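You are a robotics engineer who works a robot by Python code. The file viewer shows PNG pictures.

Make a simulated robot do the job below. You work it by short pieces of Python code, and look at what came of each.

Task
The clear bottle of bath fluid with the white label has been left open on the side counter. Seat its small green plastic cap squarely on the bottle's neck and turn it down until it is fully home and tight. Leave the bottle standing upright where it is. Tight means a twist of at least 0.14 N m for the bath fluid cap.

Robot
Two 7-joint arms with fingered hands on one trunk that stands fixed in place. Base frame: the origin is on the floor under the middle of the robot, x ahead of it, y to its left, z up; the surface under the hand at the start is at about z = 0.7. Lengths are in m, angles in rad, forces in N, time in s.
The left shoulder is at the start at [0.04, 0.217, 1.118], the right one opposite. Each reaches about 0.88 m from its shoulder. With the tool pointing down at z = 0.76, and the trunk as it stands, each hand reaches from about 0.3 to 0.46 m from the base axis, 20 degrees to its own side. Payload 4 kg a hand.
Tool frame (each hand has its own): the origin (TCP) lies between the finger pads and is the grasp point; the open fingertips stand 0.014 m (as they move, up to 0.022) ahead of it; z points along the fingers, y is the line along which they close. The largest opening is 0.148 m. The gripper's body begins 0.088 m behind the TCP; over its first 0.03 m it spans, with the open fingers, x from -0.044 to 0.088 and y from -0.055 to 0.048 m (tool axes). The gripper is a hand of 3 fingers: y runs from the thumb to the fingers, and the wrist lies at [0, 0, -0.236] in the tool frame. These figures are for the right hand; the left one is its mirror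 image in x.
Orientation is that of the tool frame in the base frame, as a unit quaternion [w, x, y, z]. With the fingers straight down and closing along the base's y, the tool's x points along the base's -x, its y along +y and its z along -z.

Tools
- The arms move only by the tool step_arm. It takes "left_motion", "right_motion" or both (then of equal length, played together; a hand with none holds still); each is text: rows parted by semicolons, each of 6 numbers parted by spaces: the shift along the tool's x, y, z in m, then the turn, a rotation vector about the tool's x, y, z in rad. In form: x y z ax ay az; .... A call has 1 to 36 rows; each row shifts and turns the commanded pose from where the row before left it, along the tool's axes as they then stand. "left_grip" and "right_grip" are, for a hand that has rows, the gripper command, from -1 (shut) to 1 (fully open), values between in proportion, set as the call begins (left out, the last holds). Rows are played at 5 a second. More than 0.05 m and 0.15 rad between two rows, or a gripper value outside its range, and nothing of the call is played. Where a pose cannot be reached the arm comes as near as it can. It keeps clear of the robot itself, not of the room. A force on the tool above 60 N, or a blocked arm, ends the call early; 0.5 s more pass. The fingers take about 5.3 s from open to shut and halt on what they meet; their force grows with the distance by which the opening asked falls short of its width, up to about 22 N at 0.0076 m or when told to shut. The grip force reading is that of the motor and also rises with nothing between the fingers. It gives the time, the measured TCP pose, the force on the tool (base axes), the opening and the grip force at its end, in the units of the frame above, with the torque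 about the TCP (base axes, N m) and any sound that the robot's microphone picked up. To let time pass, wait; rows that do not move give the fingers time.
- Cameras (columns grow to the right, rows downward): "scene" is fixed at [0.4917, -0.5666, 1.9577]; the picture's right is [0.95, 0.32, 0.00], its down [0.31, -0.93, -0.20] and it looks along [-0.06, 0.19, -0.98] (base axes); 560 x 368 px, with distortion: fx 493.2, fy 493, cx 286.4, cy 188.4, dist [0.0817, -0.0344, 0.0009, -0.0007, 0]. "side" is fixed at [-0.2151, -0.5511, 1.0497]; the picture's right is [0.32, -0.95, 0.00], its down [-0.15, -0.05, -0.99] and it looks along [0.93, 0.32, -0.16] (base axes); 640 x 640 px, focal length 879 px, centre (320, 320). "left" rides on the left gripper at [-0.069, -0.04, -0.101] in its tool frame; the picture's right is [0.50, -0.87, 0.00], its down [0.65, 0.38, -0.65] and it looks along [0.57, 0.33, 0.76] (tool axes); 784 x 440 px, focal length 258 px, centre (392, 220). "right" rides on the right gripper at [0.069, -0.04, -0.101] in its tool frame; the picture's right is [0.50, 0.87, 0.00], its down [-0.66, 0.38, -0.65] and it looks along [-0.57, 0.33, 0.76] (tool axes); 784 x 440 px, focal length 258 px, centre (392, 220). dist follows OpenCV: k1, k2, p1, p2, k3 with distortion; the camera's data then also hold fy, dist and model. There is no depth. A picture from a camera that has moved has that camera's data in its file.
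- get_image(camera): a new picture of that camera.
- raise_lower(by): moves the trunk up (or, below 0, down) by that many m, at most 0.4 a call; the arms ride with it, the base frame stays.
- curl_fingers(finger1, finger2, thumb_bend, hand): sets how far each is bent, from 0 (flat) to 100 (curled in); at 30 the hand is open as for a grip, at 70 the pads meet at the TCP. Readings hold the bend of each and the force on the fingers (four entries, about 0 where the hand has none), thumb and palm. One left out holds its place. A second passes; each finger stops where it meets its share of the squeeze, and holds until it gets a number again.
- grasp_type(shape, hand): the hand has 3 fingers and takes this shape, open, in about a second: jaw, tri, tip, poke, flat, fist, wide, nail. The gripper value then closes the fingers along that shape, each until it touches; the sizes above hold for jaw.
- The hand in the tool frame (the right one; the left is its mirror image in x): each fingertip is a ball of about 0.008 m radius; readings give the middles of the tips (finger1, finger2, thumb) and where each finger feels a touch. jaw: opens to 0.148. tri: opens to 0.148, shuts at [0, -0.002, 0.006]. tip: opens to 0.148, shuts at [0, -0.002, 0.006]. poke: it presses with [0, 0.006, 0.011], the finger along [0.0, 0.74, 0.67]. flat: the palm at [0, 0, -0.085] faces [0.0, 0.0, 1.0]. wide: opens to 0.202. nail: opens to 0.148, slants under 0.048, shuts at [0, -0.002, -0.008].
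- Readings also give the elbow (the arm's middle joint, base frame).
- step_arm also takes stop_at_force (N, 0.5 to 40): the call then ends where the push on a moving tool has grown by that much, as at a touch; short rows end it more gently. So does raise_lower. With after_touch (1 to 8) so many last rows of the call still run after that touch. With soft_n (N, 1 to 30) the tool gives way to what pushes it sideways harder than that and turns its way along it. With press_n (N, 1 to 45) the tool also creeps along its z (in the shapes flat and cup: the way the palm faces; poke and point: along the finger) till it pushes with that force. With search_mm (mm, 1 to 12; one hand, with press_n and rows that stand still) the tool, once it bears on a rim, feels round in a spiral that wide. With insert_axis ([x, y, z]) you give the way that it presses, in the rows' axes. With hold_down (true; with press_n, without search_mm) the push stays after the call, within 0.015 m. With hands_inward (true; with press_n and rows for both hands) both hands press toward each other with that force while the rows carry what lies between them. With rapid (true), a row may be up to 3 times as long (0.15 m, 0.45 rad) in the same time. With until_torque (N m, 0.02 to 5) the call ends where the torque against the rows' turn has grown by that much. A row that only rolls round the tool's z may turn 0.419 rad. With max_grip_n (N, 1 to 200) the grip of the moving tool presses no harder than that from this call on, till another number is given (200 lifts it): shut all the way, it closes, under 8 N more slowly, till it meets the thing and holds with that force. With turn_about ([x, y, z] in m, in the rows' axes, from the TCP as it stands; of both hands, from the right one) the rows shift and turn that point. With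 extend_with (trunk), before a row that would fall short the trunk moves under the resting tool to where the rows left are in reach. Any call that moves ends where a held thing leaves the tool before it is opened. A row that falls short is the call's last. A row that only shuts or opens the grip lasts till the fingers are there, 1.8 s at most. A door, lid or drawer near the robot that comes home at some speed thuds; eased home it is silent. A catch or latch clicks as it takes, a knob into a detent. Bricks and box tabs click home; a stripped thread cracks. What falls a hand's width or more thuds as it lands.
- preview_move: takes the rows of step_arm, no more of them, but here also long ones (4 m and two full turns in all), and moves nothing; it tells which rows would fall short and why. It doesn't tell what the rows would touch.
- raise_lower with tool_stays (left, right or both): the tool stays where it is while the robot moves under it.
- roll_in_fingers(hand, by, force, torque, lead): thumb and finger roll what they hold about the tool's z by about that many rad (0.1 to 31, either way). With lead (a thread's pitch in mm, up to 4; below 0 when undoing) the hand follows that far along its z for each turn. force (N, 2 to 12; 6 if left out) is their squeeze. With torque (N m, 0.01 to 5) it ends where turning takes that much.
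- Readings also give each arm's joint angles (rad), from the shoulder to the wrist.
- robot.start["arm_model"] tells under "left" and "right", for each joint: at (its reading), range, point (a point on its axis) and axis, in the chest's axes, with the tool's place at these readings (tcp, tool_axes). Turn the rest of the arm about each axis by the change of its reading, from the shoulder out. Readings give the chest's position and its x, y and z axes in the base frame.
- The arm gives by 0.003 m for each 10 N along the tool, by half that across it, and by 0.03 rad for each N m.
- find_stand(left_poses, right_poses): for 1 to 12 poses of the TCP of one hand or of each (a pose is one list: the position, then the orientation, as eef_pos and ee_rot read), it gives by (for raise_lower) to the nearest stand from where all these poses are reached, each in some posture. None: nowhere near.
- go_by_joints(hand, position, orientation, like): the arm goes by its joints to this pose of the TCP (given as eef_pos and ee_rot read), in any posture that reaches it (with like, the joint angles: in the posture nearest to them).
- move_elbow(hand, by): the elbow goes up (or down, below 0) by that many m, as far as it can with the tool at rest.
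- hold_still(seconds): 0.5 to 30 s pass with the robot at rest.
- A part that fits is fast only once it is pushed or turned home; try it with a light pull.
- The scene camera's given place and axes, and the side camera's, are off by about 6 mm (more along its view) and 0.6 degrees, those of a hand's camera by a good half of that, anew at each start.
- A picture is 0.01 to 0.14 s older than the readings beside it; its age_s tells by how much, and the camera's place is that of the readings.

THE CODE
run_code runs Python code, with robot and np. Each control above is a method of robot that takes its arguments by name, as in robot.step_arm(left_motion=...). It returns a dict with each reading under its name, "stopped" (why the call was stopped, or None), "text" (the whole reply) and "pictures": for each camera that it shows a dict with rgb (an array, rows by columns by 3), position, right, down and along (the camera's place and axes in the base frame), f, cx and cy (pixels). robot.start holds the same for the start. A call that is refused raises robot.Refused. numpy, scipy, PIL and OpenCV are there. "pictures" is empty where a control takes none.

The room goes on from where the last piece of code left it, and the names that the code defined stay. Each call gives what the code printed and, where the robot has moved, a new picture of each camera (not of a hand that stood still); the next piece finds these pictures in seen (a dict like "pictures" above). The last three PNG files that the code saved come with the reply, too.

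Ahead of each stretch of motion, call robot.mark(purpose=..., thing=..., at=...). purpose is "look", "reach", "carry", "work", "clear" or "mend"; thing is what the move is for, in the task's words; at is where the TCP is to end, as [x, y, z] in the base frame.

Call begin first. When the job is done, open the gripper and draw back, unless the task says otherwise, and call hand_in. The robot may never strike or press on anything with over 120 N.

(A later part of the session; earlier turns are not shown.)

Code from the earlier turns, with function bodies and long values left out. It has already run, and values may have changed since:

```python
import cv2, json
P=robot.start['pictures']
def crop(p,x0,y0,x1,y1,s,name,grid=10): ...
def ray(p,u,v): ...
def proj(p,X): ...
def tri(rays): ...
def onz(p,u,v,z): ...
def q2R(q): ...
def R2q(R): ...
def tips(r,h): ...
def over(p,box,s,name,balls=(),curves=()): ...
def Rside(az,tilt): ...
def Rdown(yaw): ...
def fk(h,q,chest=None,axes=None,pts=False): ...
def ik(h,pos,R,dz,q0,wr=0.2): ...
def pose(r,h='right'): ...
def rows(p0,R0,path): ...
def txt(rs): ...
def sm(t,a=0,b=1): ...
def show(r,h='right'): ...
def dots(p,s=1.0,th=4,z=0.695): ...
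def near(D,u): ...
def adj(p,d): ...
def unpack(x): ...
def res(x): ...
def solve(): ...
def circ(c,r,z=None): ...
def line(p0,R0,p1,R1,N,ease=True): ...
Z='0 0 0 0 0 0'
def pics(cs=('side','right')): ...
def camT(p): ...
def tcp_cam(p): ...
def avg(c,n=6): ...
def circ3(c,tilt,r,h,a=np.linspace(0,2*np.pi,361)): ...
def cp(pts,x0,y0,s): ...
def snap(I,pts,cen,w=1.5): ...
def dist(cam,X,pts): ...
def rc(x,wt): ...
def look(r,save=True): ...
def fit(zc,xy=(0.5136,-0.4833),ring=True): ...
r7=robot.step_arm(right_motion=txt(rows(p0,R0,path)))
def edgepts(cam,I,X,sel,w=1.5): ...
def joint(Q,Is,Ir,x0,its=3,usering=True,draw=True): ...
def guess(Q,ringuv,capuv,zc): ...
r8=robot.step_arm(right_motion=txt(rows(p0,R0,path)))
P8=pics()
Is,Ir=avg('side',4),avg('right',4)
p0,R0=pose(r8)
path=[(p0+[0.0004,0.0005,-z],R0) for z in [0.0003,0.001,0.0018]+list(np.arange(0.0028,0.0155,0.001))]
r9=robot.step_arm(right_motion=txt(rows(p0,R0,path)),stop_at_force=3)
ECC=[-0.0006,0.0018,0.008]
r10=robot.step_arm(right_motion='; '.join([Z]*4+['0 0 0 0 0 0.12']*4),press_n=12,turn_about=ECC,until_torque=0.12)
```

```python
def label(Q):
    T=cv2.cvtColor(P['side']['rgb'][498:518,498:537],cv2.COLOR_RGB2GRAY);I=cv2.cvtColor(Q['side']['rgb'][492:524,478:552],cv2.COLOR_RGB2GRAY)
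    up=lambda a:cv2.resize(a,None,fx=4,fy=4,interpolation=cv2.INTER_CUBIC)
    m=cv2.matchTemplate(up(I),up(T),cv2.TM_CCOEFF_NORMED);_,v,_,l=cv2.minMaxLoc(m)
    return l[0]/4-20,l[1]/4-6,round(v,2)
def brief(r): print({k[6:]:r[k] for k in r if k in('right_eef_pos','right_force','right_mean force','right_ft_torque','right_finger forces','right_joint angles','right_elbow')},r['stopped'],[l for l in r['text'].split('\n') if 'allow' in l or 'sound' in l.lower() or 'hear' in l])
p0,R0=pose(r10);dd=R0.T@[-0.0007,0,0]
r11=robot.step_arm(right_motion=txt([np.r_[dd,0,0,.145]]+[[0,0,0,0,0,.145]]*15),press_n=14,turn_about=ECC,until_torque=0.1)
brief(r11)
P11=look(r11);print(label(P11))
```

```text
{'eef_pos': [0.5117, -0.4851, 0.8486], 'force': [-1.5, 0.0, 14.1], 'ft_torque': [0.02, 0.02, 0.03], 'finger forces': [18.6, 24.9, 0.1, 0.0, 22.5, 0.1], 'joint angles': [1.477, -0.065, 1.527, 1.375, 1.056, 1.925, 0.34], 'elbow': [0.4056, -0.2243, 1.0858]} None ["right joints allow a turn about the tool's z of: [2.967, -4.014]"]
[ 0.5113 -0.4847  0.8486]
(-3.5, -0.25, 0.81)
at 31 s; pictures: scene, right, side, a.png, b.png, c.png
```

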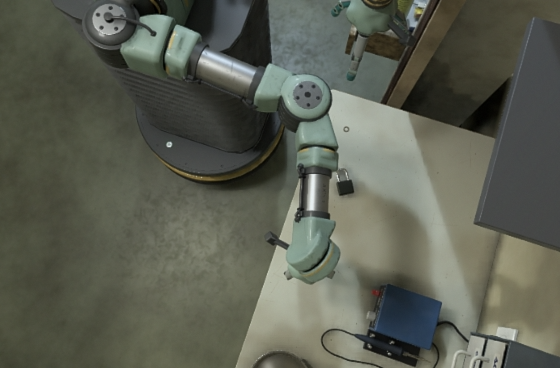

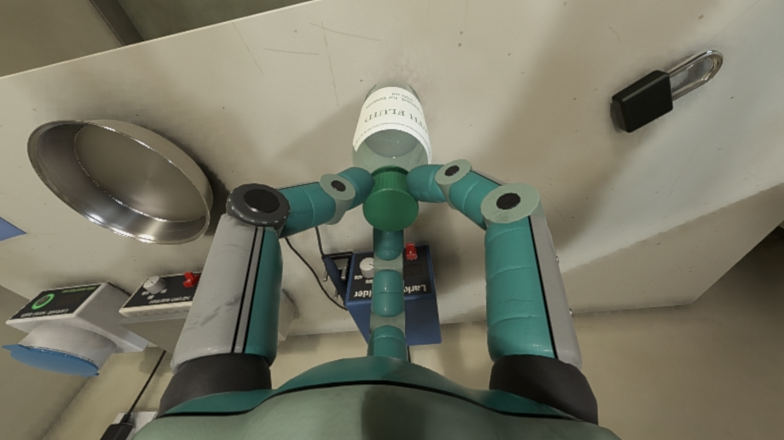

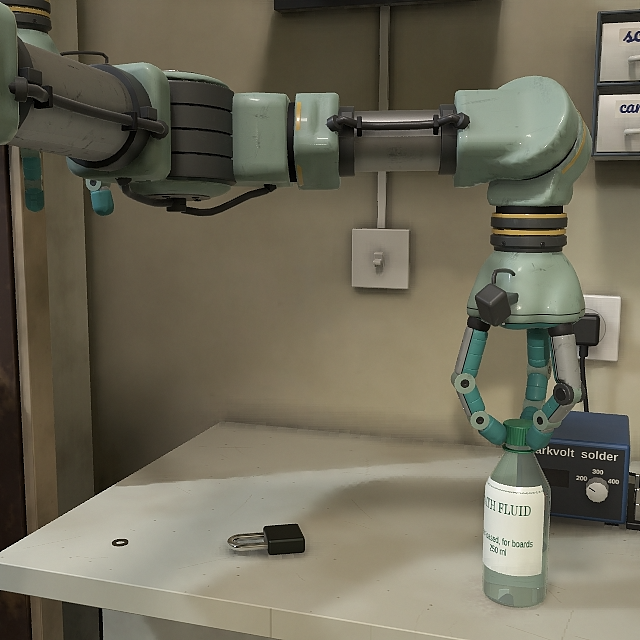

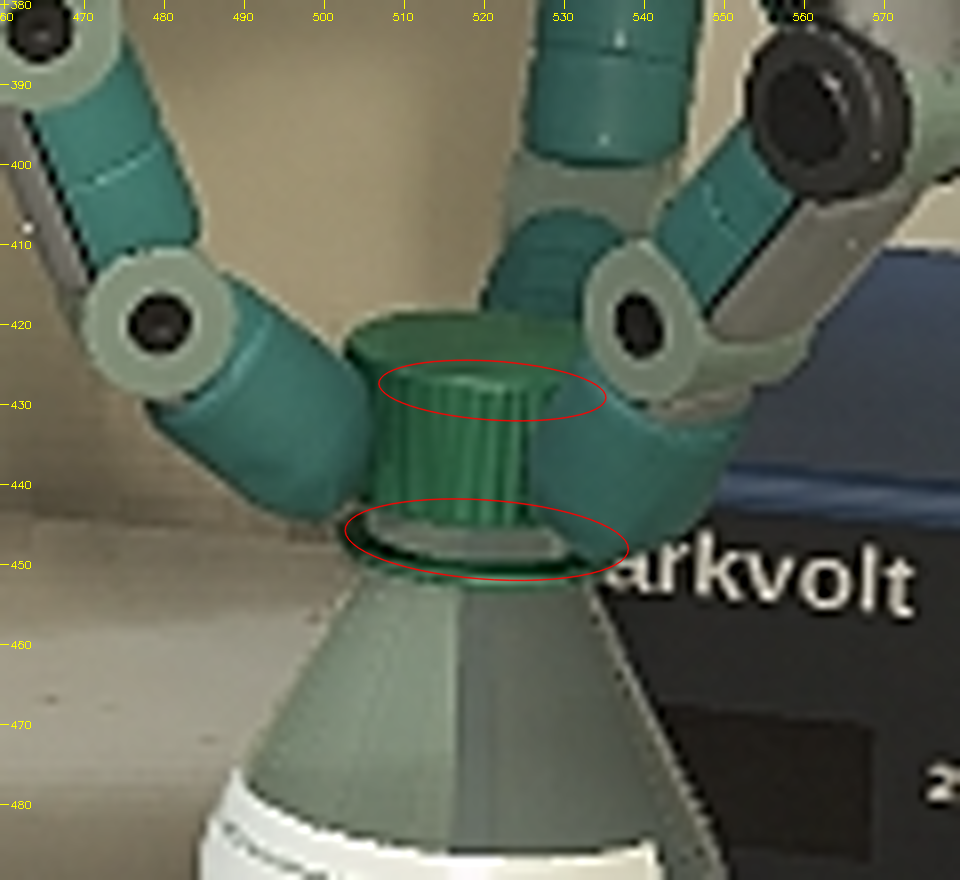

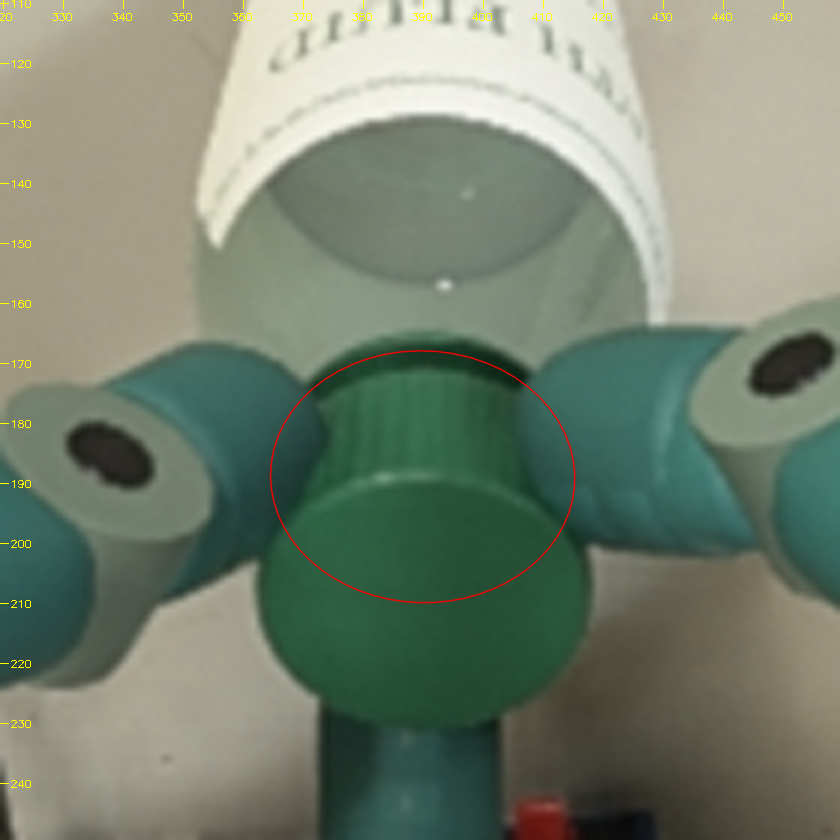

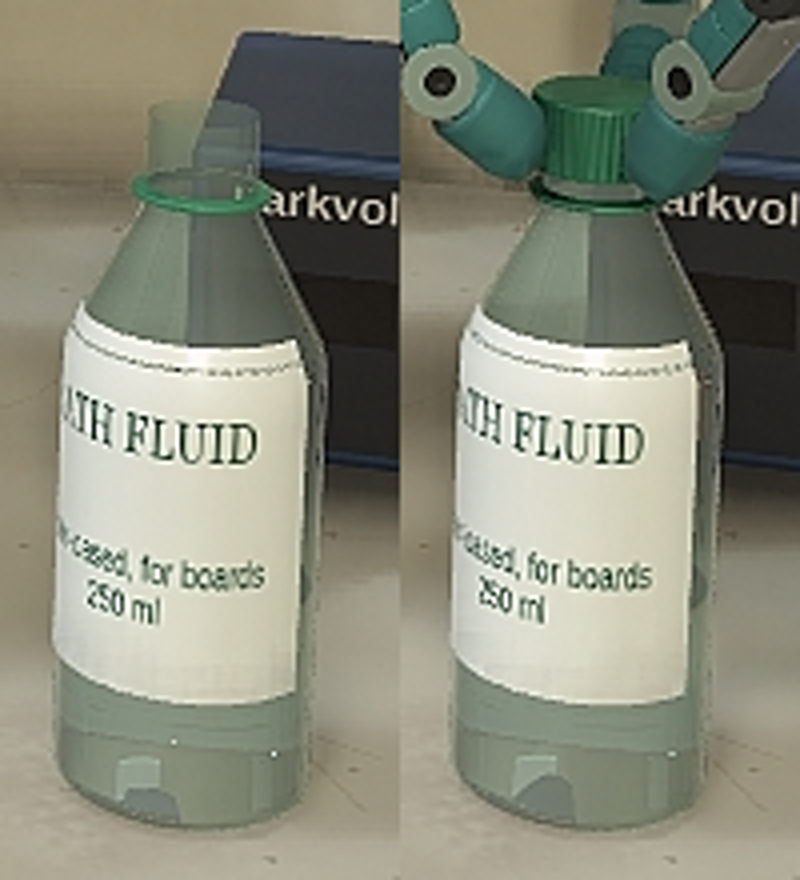

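```python
p0,R0=pose(r11);dd=R0.T@[0,-0.0008,0]
r12=robot.step_arm(right_motion=txt([np.r_[dd,0,0,.147]]+[[0,0,0,0,0,.147]]*17),press_n=16,turn_about=ECC,until_torque=0.1)
brief(r12)
P12=look(r12);print(label(P12))
```

```text
{'eef_pos': [0.5146, -0.4824, 0.8487], 'force': [-0.1, -0.1, 16.6], 'ft_torque': [0.01, 0.03, 0.12], 'finger forces': [19.1, 25.4, 0.0, 0.0, 21.2, 0.0], 'joint angles': [1.194, 0.007, 1.07, 1.367, 1.098, 2.503, 2.752], 'elbow': [0.3869, -0.245, 0.9963]} None ["right joints allow a turn about the tool's z of: [0.349, -6.283]"]
[ 0.5151 -0.4816  0.8483]
(-8.25, -2.75, 0.22)
at 36 s; pictures: scene, right, side, a.png, b.png, c.png
```

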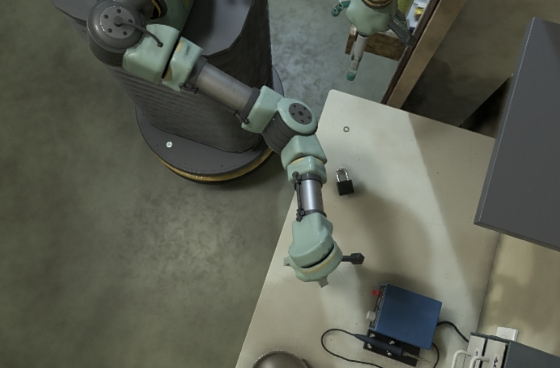

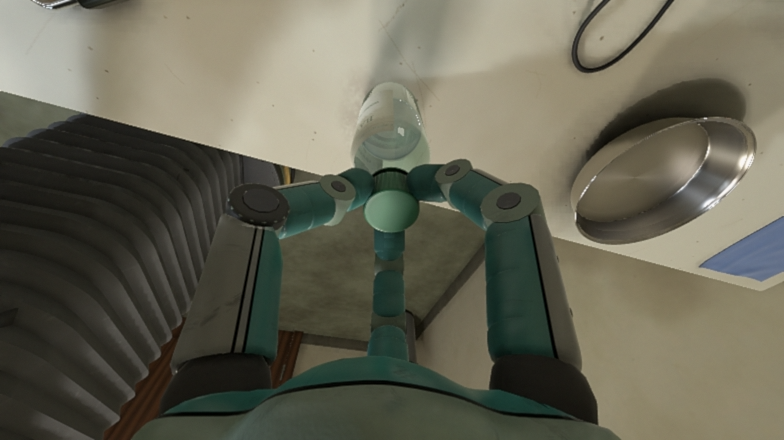

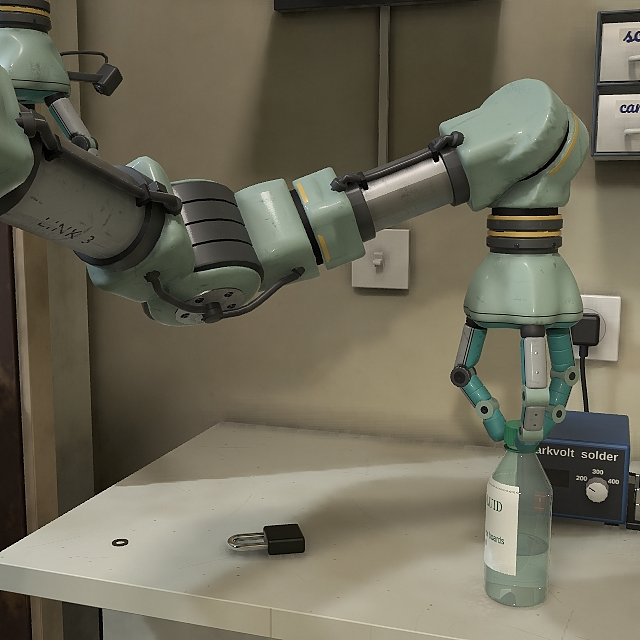

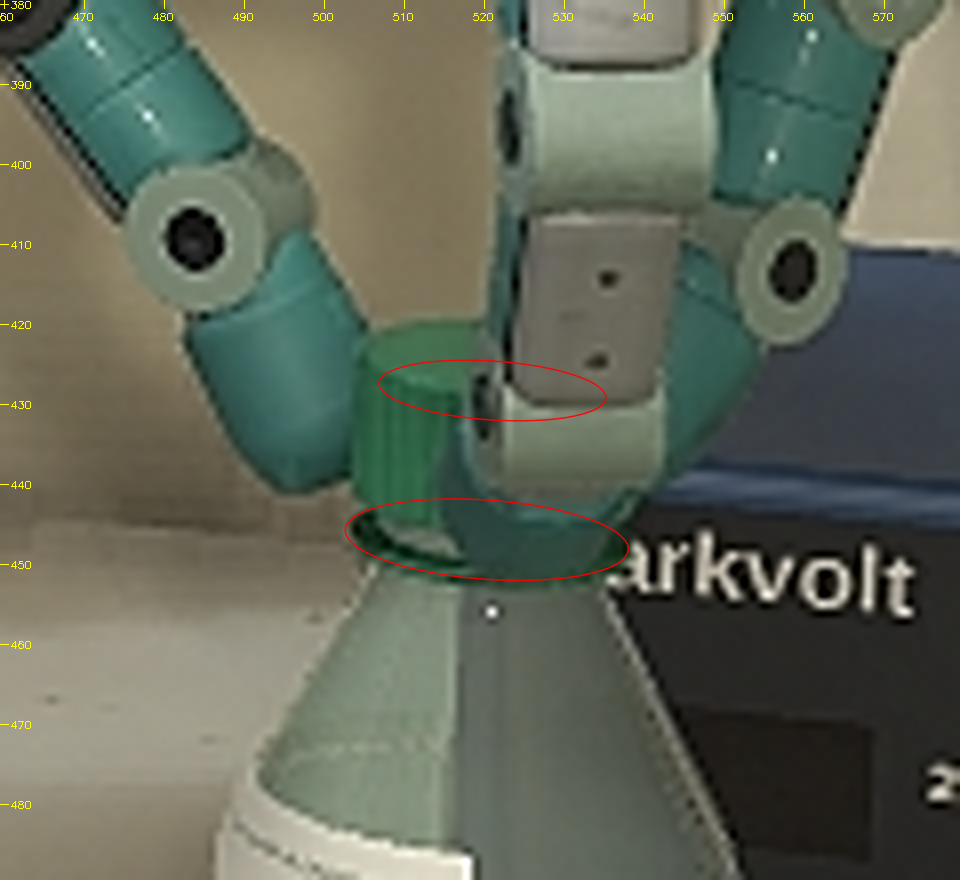

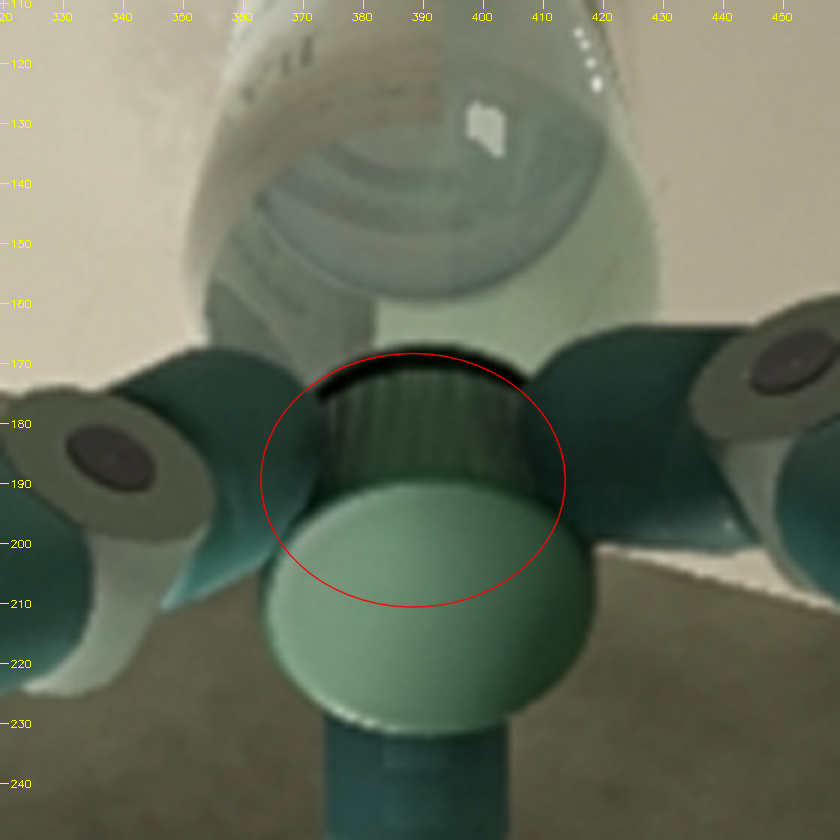

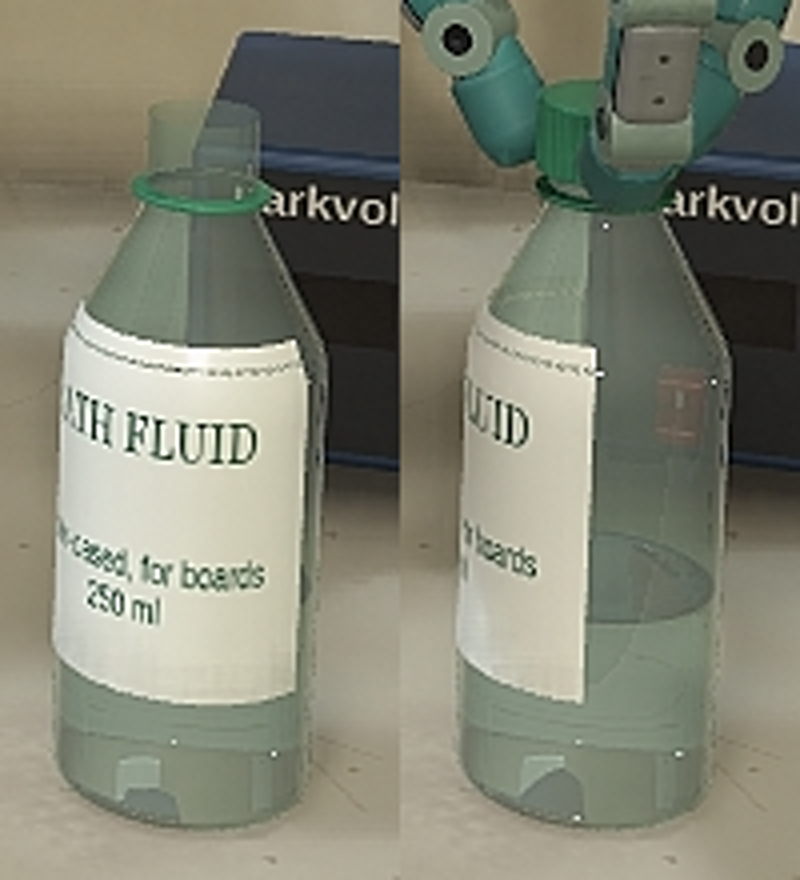

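```python
robot.mark(purpose='mend',thing='bottle of bath fluid',at=[0.514,-0.483,0.849])
r13=robot.step_arm(right_motion=txt([[0]*6]*5+[[0,0,0,0,0,-.147]]*8),press_n=1.5,turn_about=ECC)
brief(r13);print(r13['right_touch'],r13['right_ee_rot'])
P13=look(r13);print(label(P13))
```

```text
{'eef_pos': [0.5123, -0.4839, 0.848], 'force': [0.1, 0.6, 1.7], 'ft_torque': [0.01, 0.01, -0.04], 'finger forces': [19.1, 21.5, 0.0, 0.0, 19.3, 0.0], 'joint angles': [1.314, -0.042, 1.265, 1.381, 1.082, 2.251, 1.676], 'elbow': [0.3959, -0.2304, 1.0339]} None ["right joints allow a turn about the tool's z of: [1.571, -5.585]"]
[[0.0121, 0.0082, 0.0051], [-0.0145, 0.0087, 0.005], [-0.0014, -0.0117, 0.0046]] [0.003, 0.885, 0.465, 0.0]
[ 0.5109 -0.4825  0.8481]
(5.0, 0.5, 0.84)
at 39 s; pictures: scene, right, side, a.png, b.png, c.png
```

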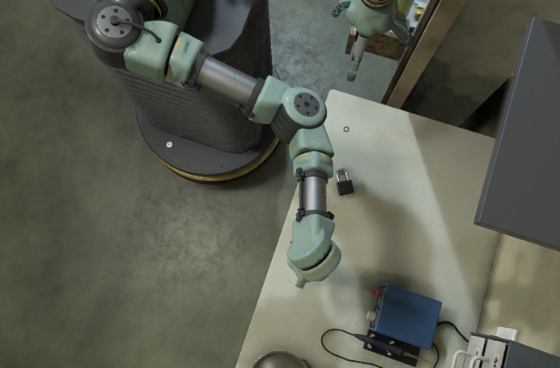

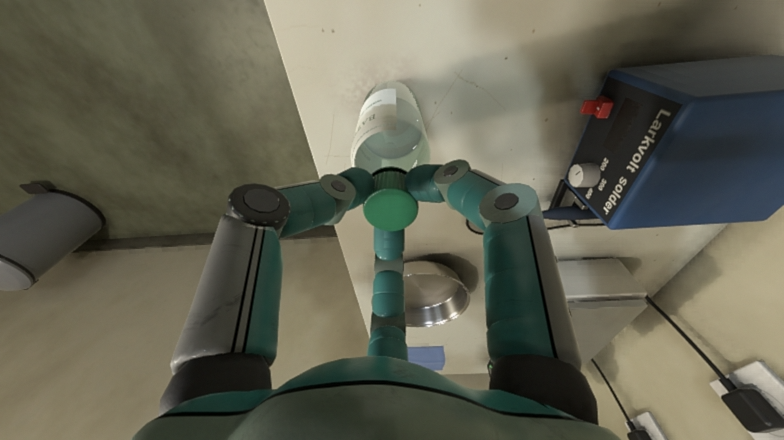

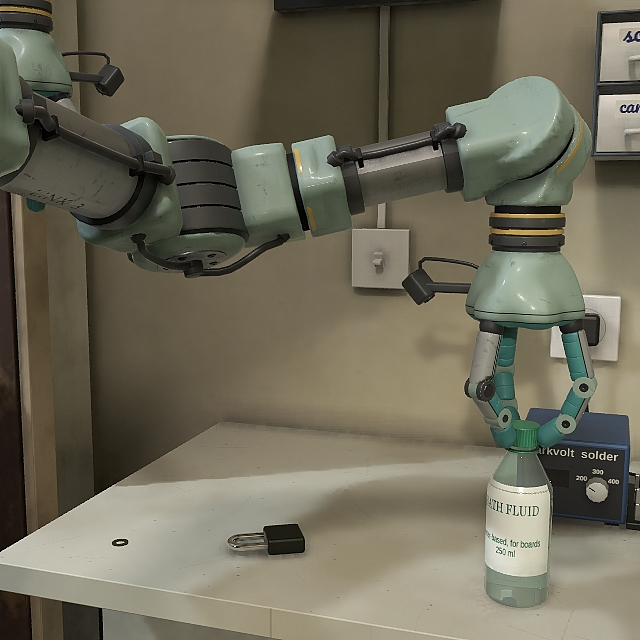

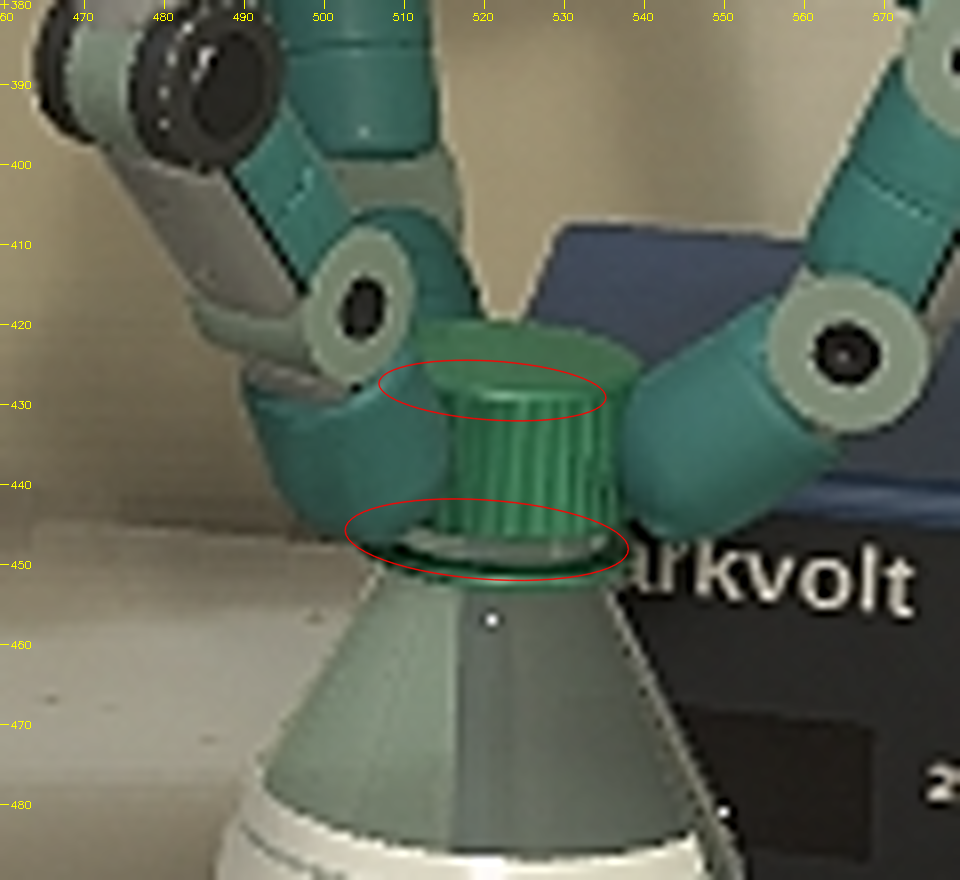

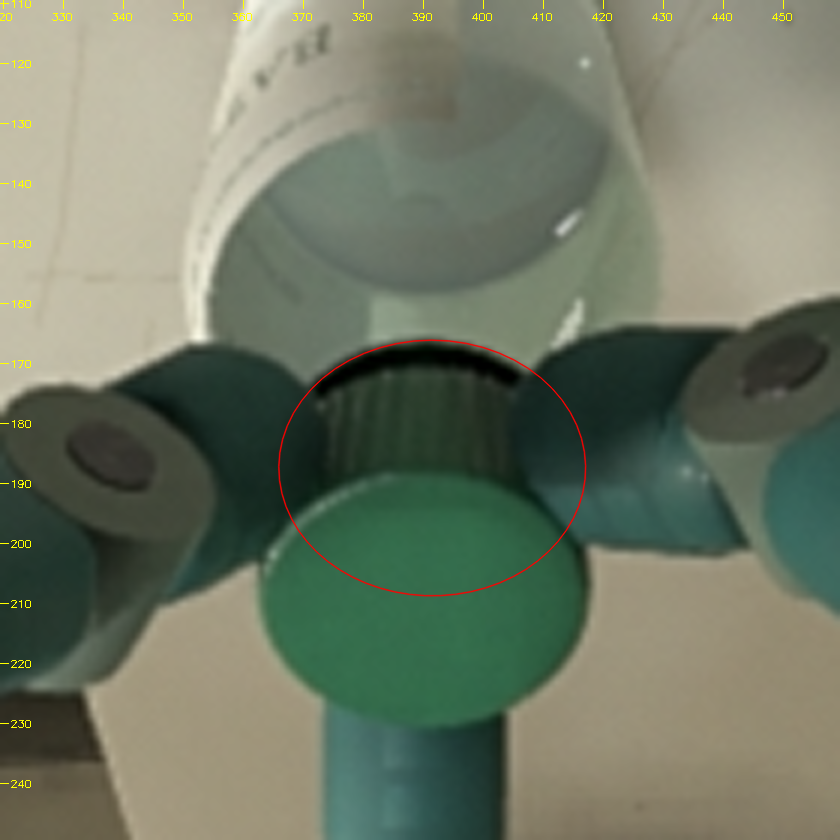

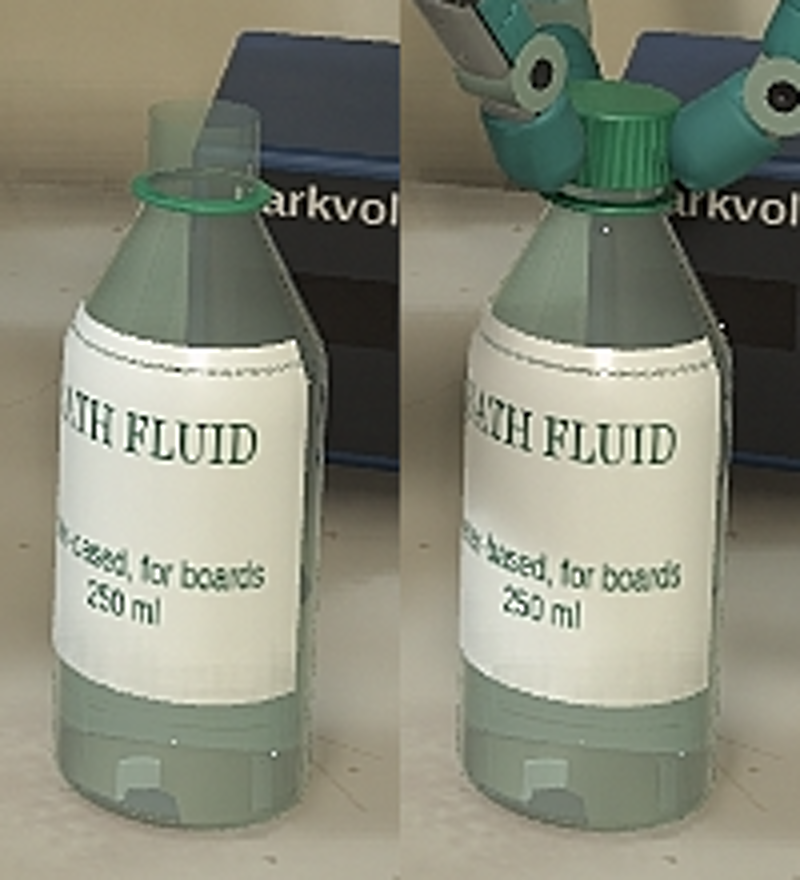

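```python
robot.mark(purpose='work',thing='green plastic cap',at=[0.513,-0.483,0.847])
r14=robot.step_arm(right_motion=txt([[0]*6]*6),press_n=34)
brief(r14);print(r14['right_touch'],r14['right_fingertips'])
P14=look(r14);print(label(P14))
```

```text
{'eef_pos': [0.5131, -0.4825, 0.846], 'force': [-1.6, -0.2, 32.5], 'mean force': [-0.95, -0.26, 20.36], 'ft_torque': [-0.09, 0.06, 0.02], 'finger forces': [24.7, 26.4, 0.0, 0.0, 26.9, 0.1], 'joint angles': [1.293, -0.037, 1.25, 1.368, 1.119, 2.243, 1.7], 'elbow': [0.3942, -0.233, 1.0283]} None ["right joints allow a turn about the tool's z of: [1.571, -5.585]"]
[[0.012, 0.0068, 0.0036], [-0.0141, 0.009, 0.0039], [0.0, -0.0111, 0.004]] [[0.0162, 0.009, 0.004], [-0.018, 0.0106, 0.0032], [0.0, -0.0162, 0.0048]]
[ 0.5137 -0.4822  0.8459]
(5.75, 0.25, 0.78)
at 41 s; pictures: scene, right, side, a.png, b.png, c.png
```

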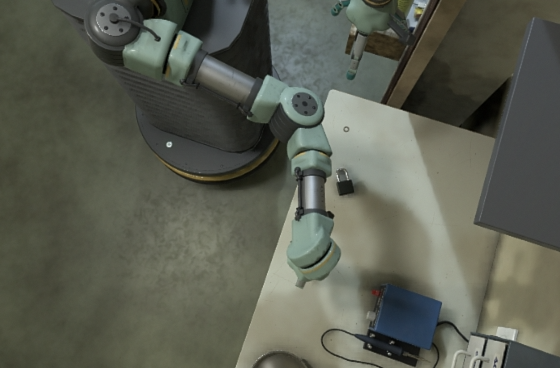

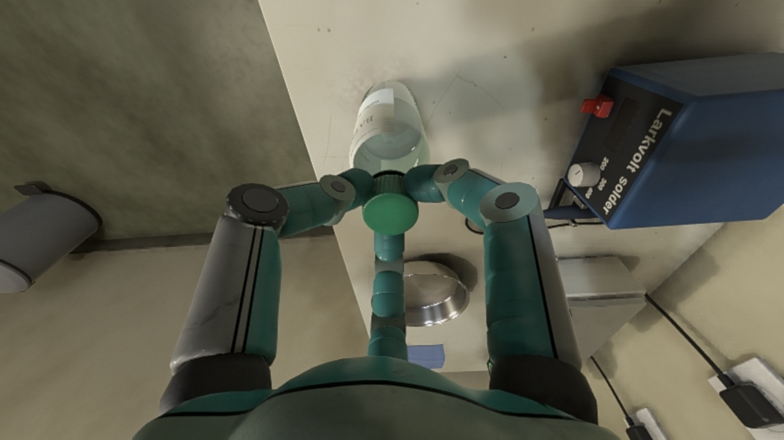

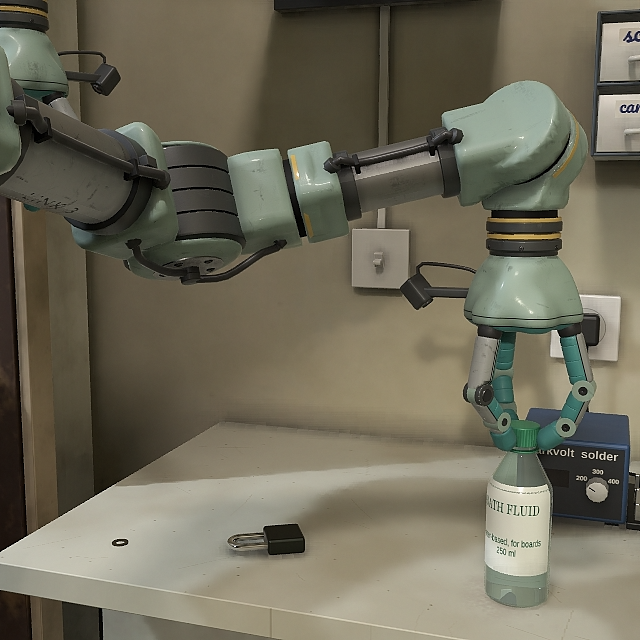

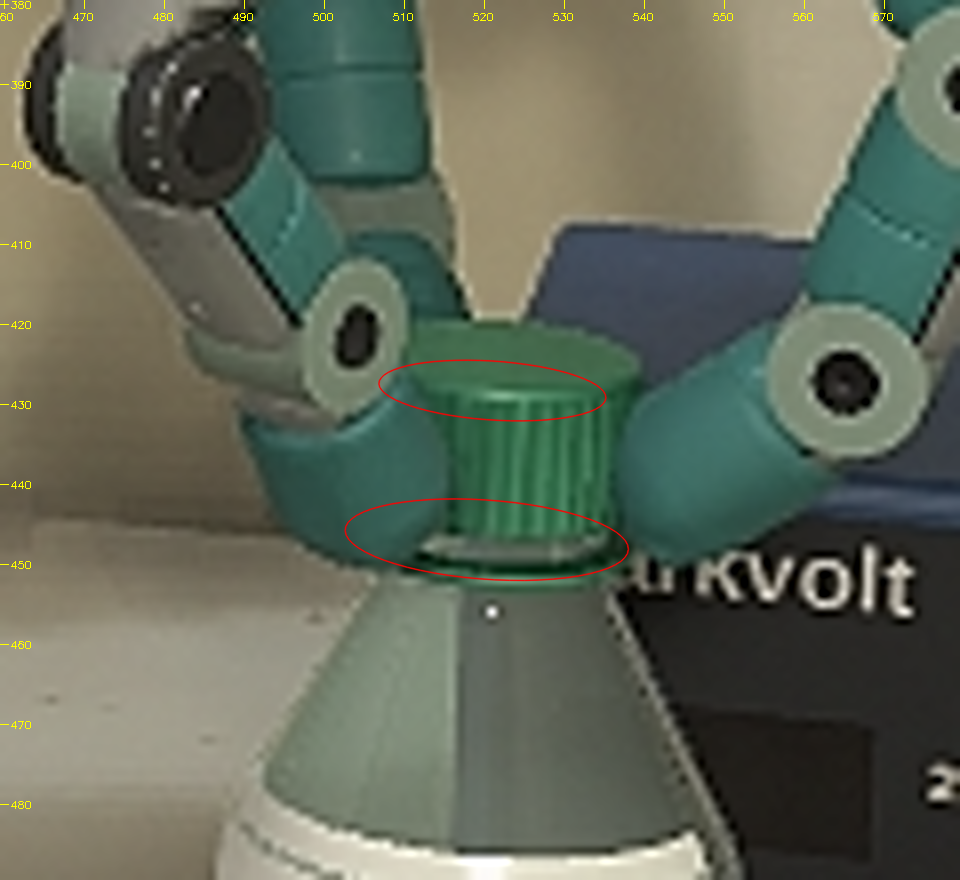

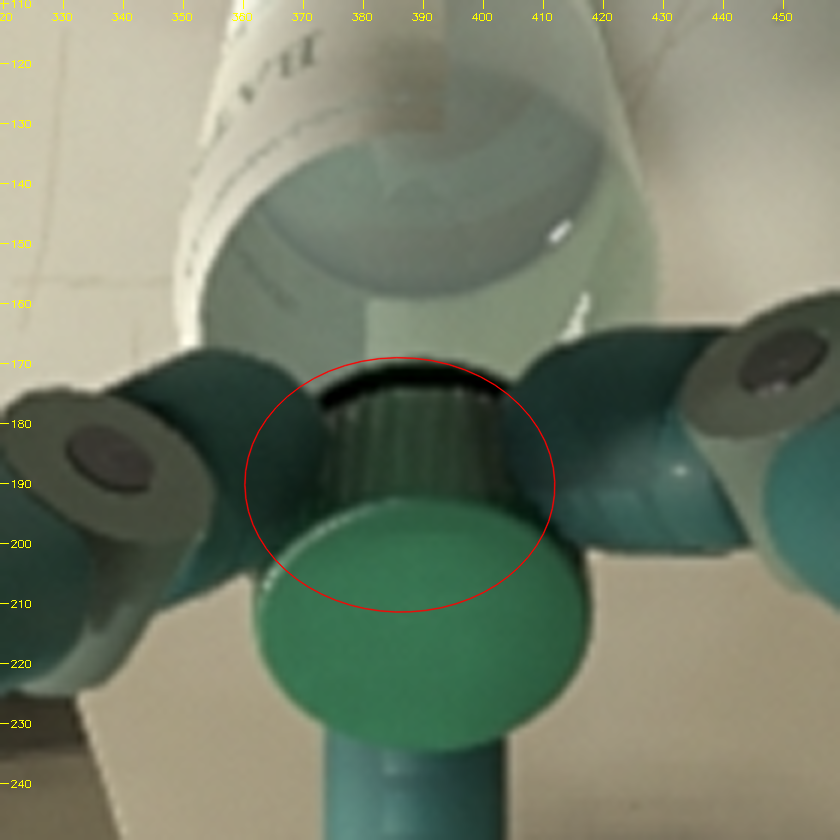

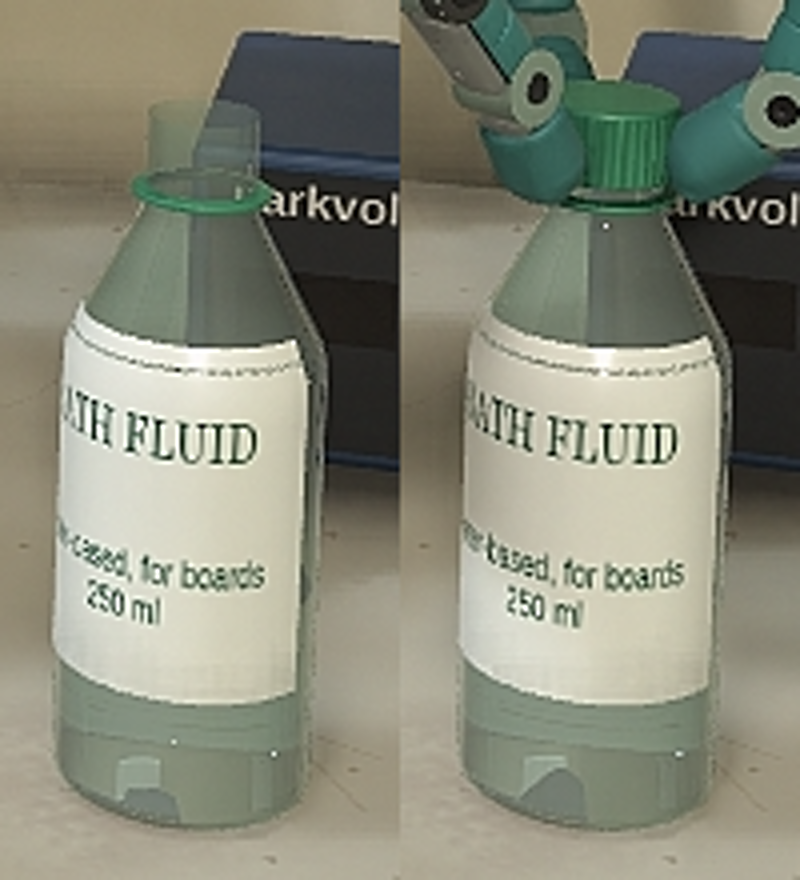

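```python
r15=robot.step_arm(right_motion=txt([[0,0,0,0,0,.05]]*9),press_n=34,turn_about=ECC,until_torque=0.22)
show(r15)
P15=look(r15);print(label(P15))
```

```text
time_s: 43.6
right_eef_pos: [0.5131, -0.4819, 0.8437]
right_ee_rot: [0.008, 0.966, 0.258, 0.004]
right_force: [-3.3, 2.3, 34.2]
right_ft_torque: [0.04, -0.06, 0.11]
right_opening: 0.0277
right_grasp_force: 21.8
right_shape: jaw
right_bend: [65.0, 66.0, 64.0]
right_finger forces: [25.8, 22.6, 0.0, 0.0, 29.5, 0.0]
right_fingertips: [[0.0197, 0.004, 0.0049], [-0.0128, 0.0155, 0.0032], [0.0, -0.0162, 0.0048]]
right_touch: [[0.0163, 0.0034, 0.0038], [-0.0089, 0.012, 0.003], [0.0004, -0.011, 0.0034]]
right_joint angles: [1.248, -0.019, 1.18, 1.361, 1.126, 2.335, 2.108]
right_elbow: [0.3896, -0.2352, 1.0137]
right joints allow a turn about the tool's z of: [1.047, -5.934]
trunk travel left (down, up): [-0.288, 0.217]
chest position: [0.0005, 0.0028, 1.1165]
chest axes: [[1.0, 0.0001, -0.001], [-0.0001, 1.0, -0.0023], [0.001, 0.0023, 1.0]]
[ 0.5135 -0.4812  0.8435]
(-1.25, -1.25, 0.88)
at 44 s; pictures: scene, right, side, a.png, b.png, c.png
```

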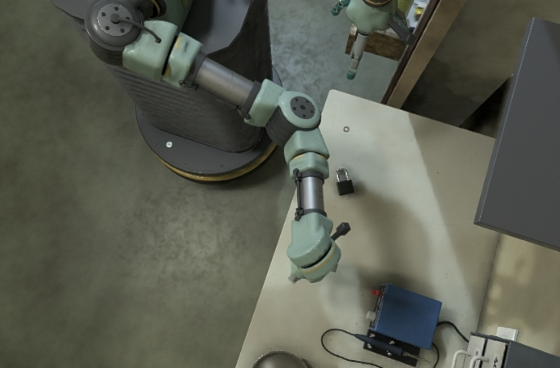

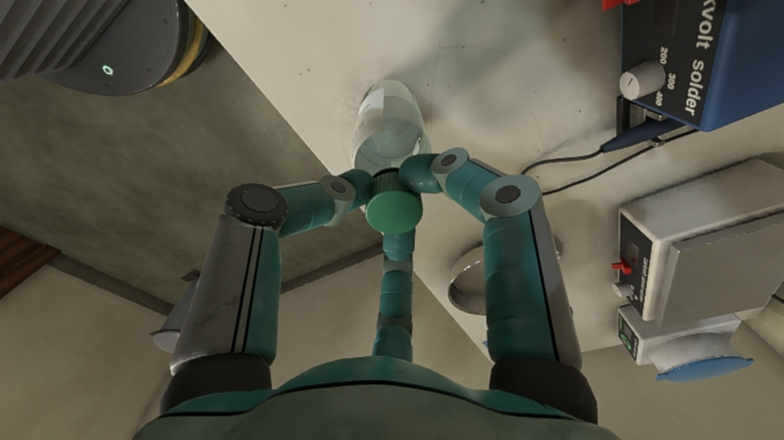

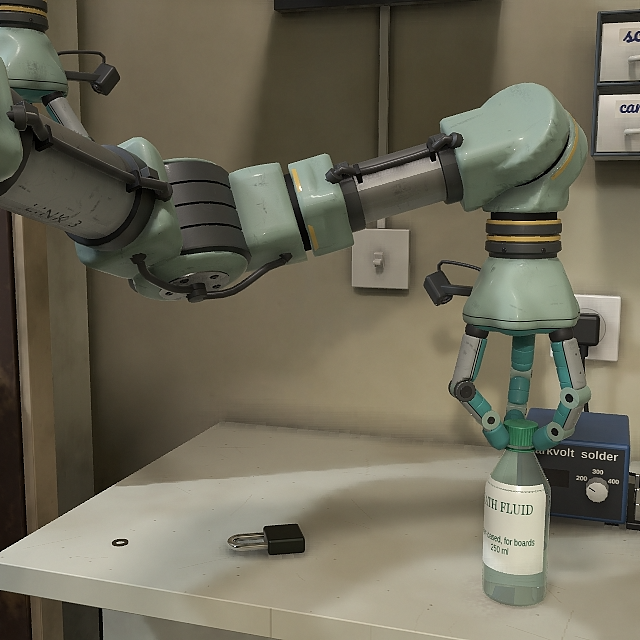

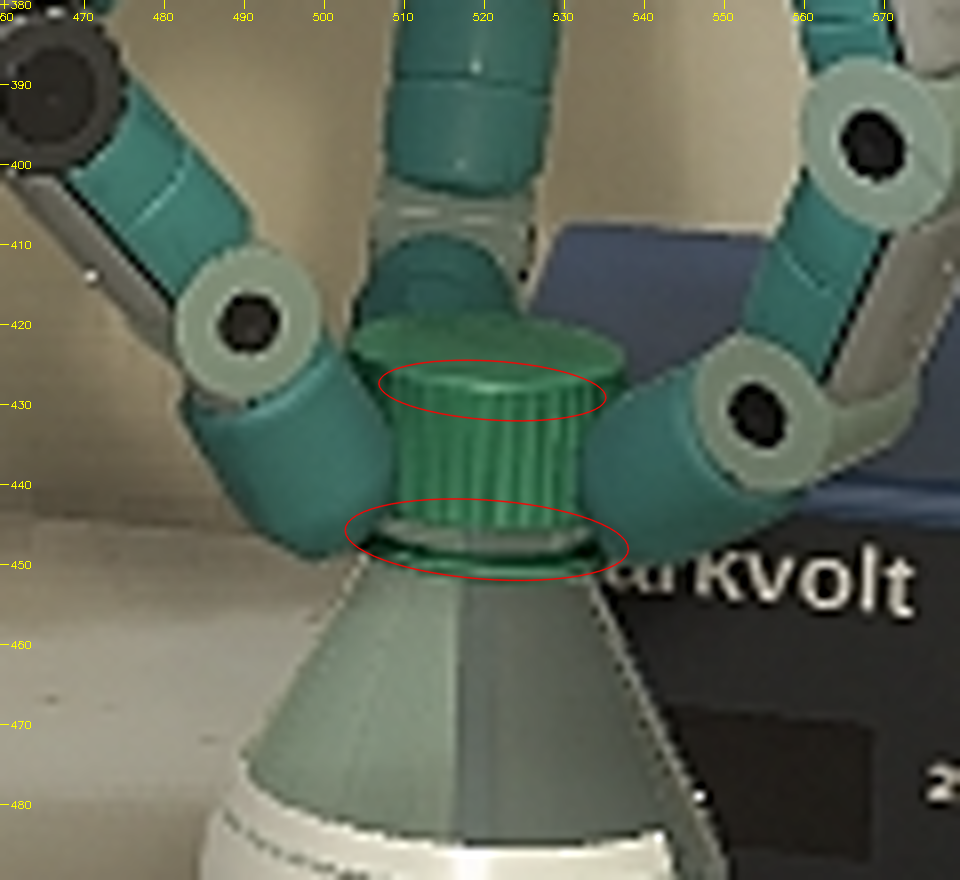

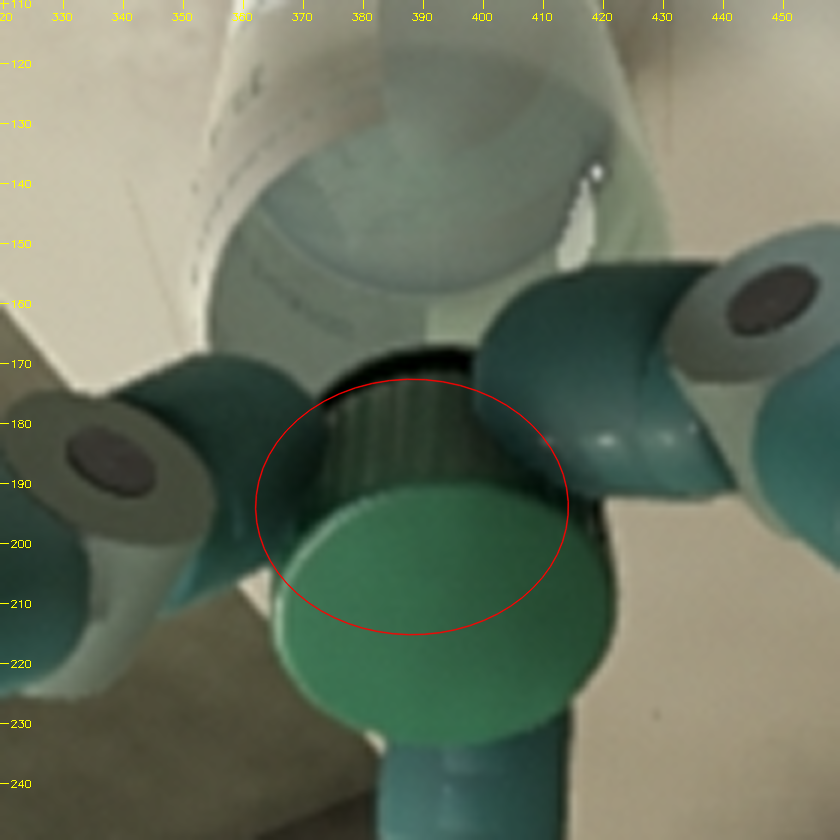

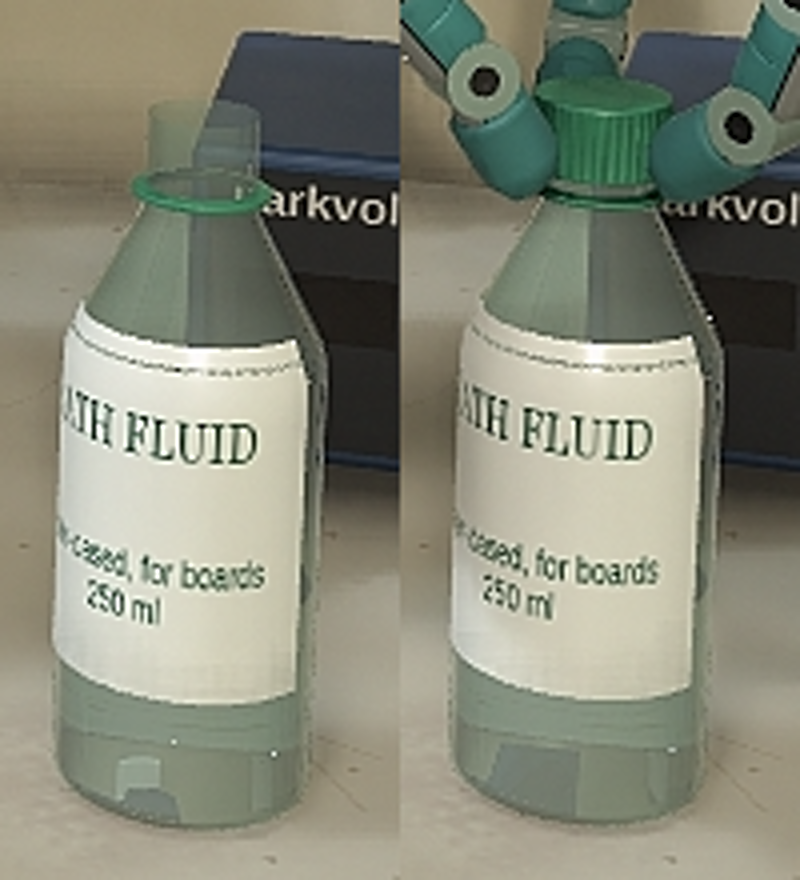

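```python
g=robot.get_image(camera='side');print(g['text'],[k for k in g])
def tq(n=3):
    R=[robot.hold_still(seconds=0.5) for _ in range(n)]
    T=np.array([r['right_ft_torque'] for r in R]);print('tz',T[:,2],'mean',T.mean(0),'F',R[-1].get('right_mean force'),R[-1]['right_force']);return R[-1]
if 'right_ft_torque' in g:
    print([robot.get_image(camera='side')['right_ft_torque'] for _ in range(8)])
else:
    h=tq(2);print(h['right_fingertips'],h['right_touch'])
```

```text
taken ['stopped', 'text', 'taken', 'pictures']
tz [0.11 0.11] mean [ 0.075 -0.065  0.11 ] F [-3.62, 1.84, 34.04] [-4.1, 2.5, 33.3]
[[0.0197, 0.004, 0.0049], [-0.0131, 0.015, 0.0034], [0.0, -0.0162, 0.0048]] [[0.016, 0.0037, 0.0048], [-0.0099, 0.0116, 0.0027], [0.0011, -0.0109, 0.0042]]
at 45 s; pictures: scene, side
```

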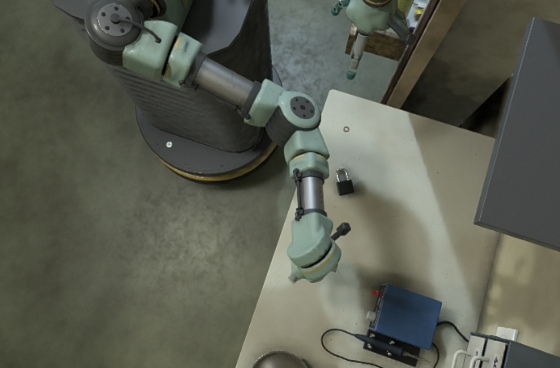

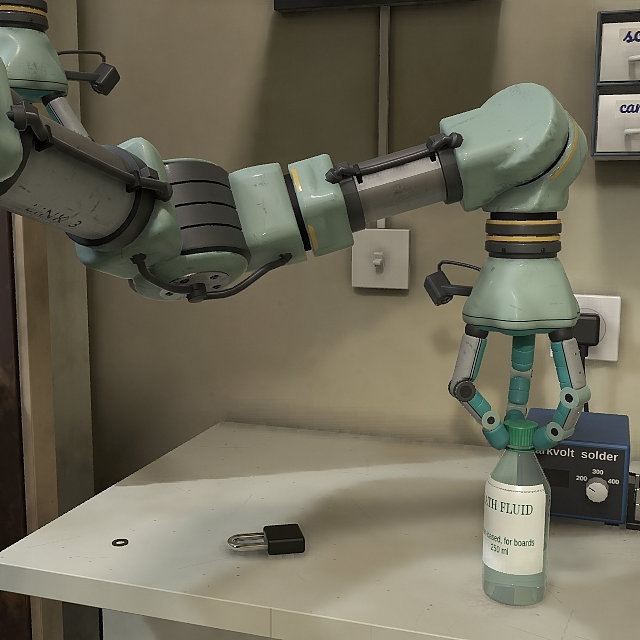

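```python
p0,R0=pose(r15);dd=R0.T@[-0.0008,0.0004,0]
r16=robot.step_arm(right_motion=txt([np.r_[dd,0,0,0.02]]*2+[[0,0,0,0,0,.03]]*2),press_n=34,turn_about=[0.002,0.003,0.008],until_torque=0.12)
brief(r16);print(r16['right_touch'],r16['right_fingertips'])
P16=look(r16);print(label(P16))
```

```text
{'eef_pos': [0.5116, -0.4815, 0.8436], 'force': [-3.3, 0.5, 34.0], 'ft_torque': [0.05, -0.17, 0.06], 'finger forces': [26.1, 22.2, 0.0, 0.0, 28.0, 0.0], 'joint angles': [1.237, -0.019, 1.168, 1.372, 1.124, 2.358, 2.194], 'elbow': [0.3856, -0.2362, 1.0099]} None ["right joints allow a turn about the tool's z of: [1.047, -6.109]"]
[[0.0175, 0.0024, 0.0035], [-0.0078, 0.0133, 0.0015], [0.0015, -0.0111, 0.0034]] [[0.0225, 0.0027, 0.0039], [-0.0126, 0.0165, 0.0023], [-0.0005, -0.0151, 0.0025]]
[ 0.5113 -0.4806  0.8424]
(-2.0, -1.0, 0.96)
at 46 s; pictures: scene, right, side, a.png, b.png, c.png
```

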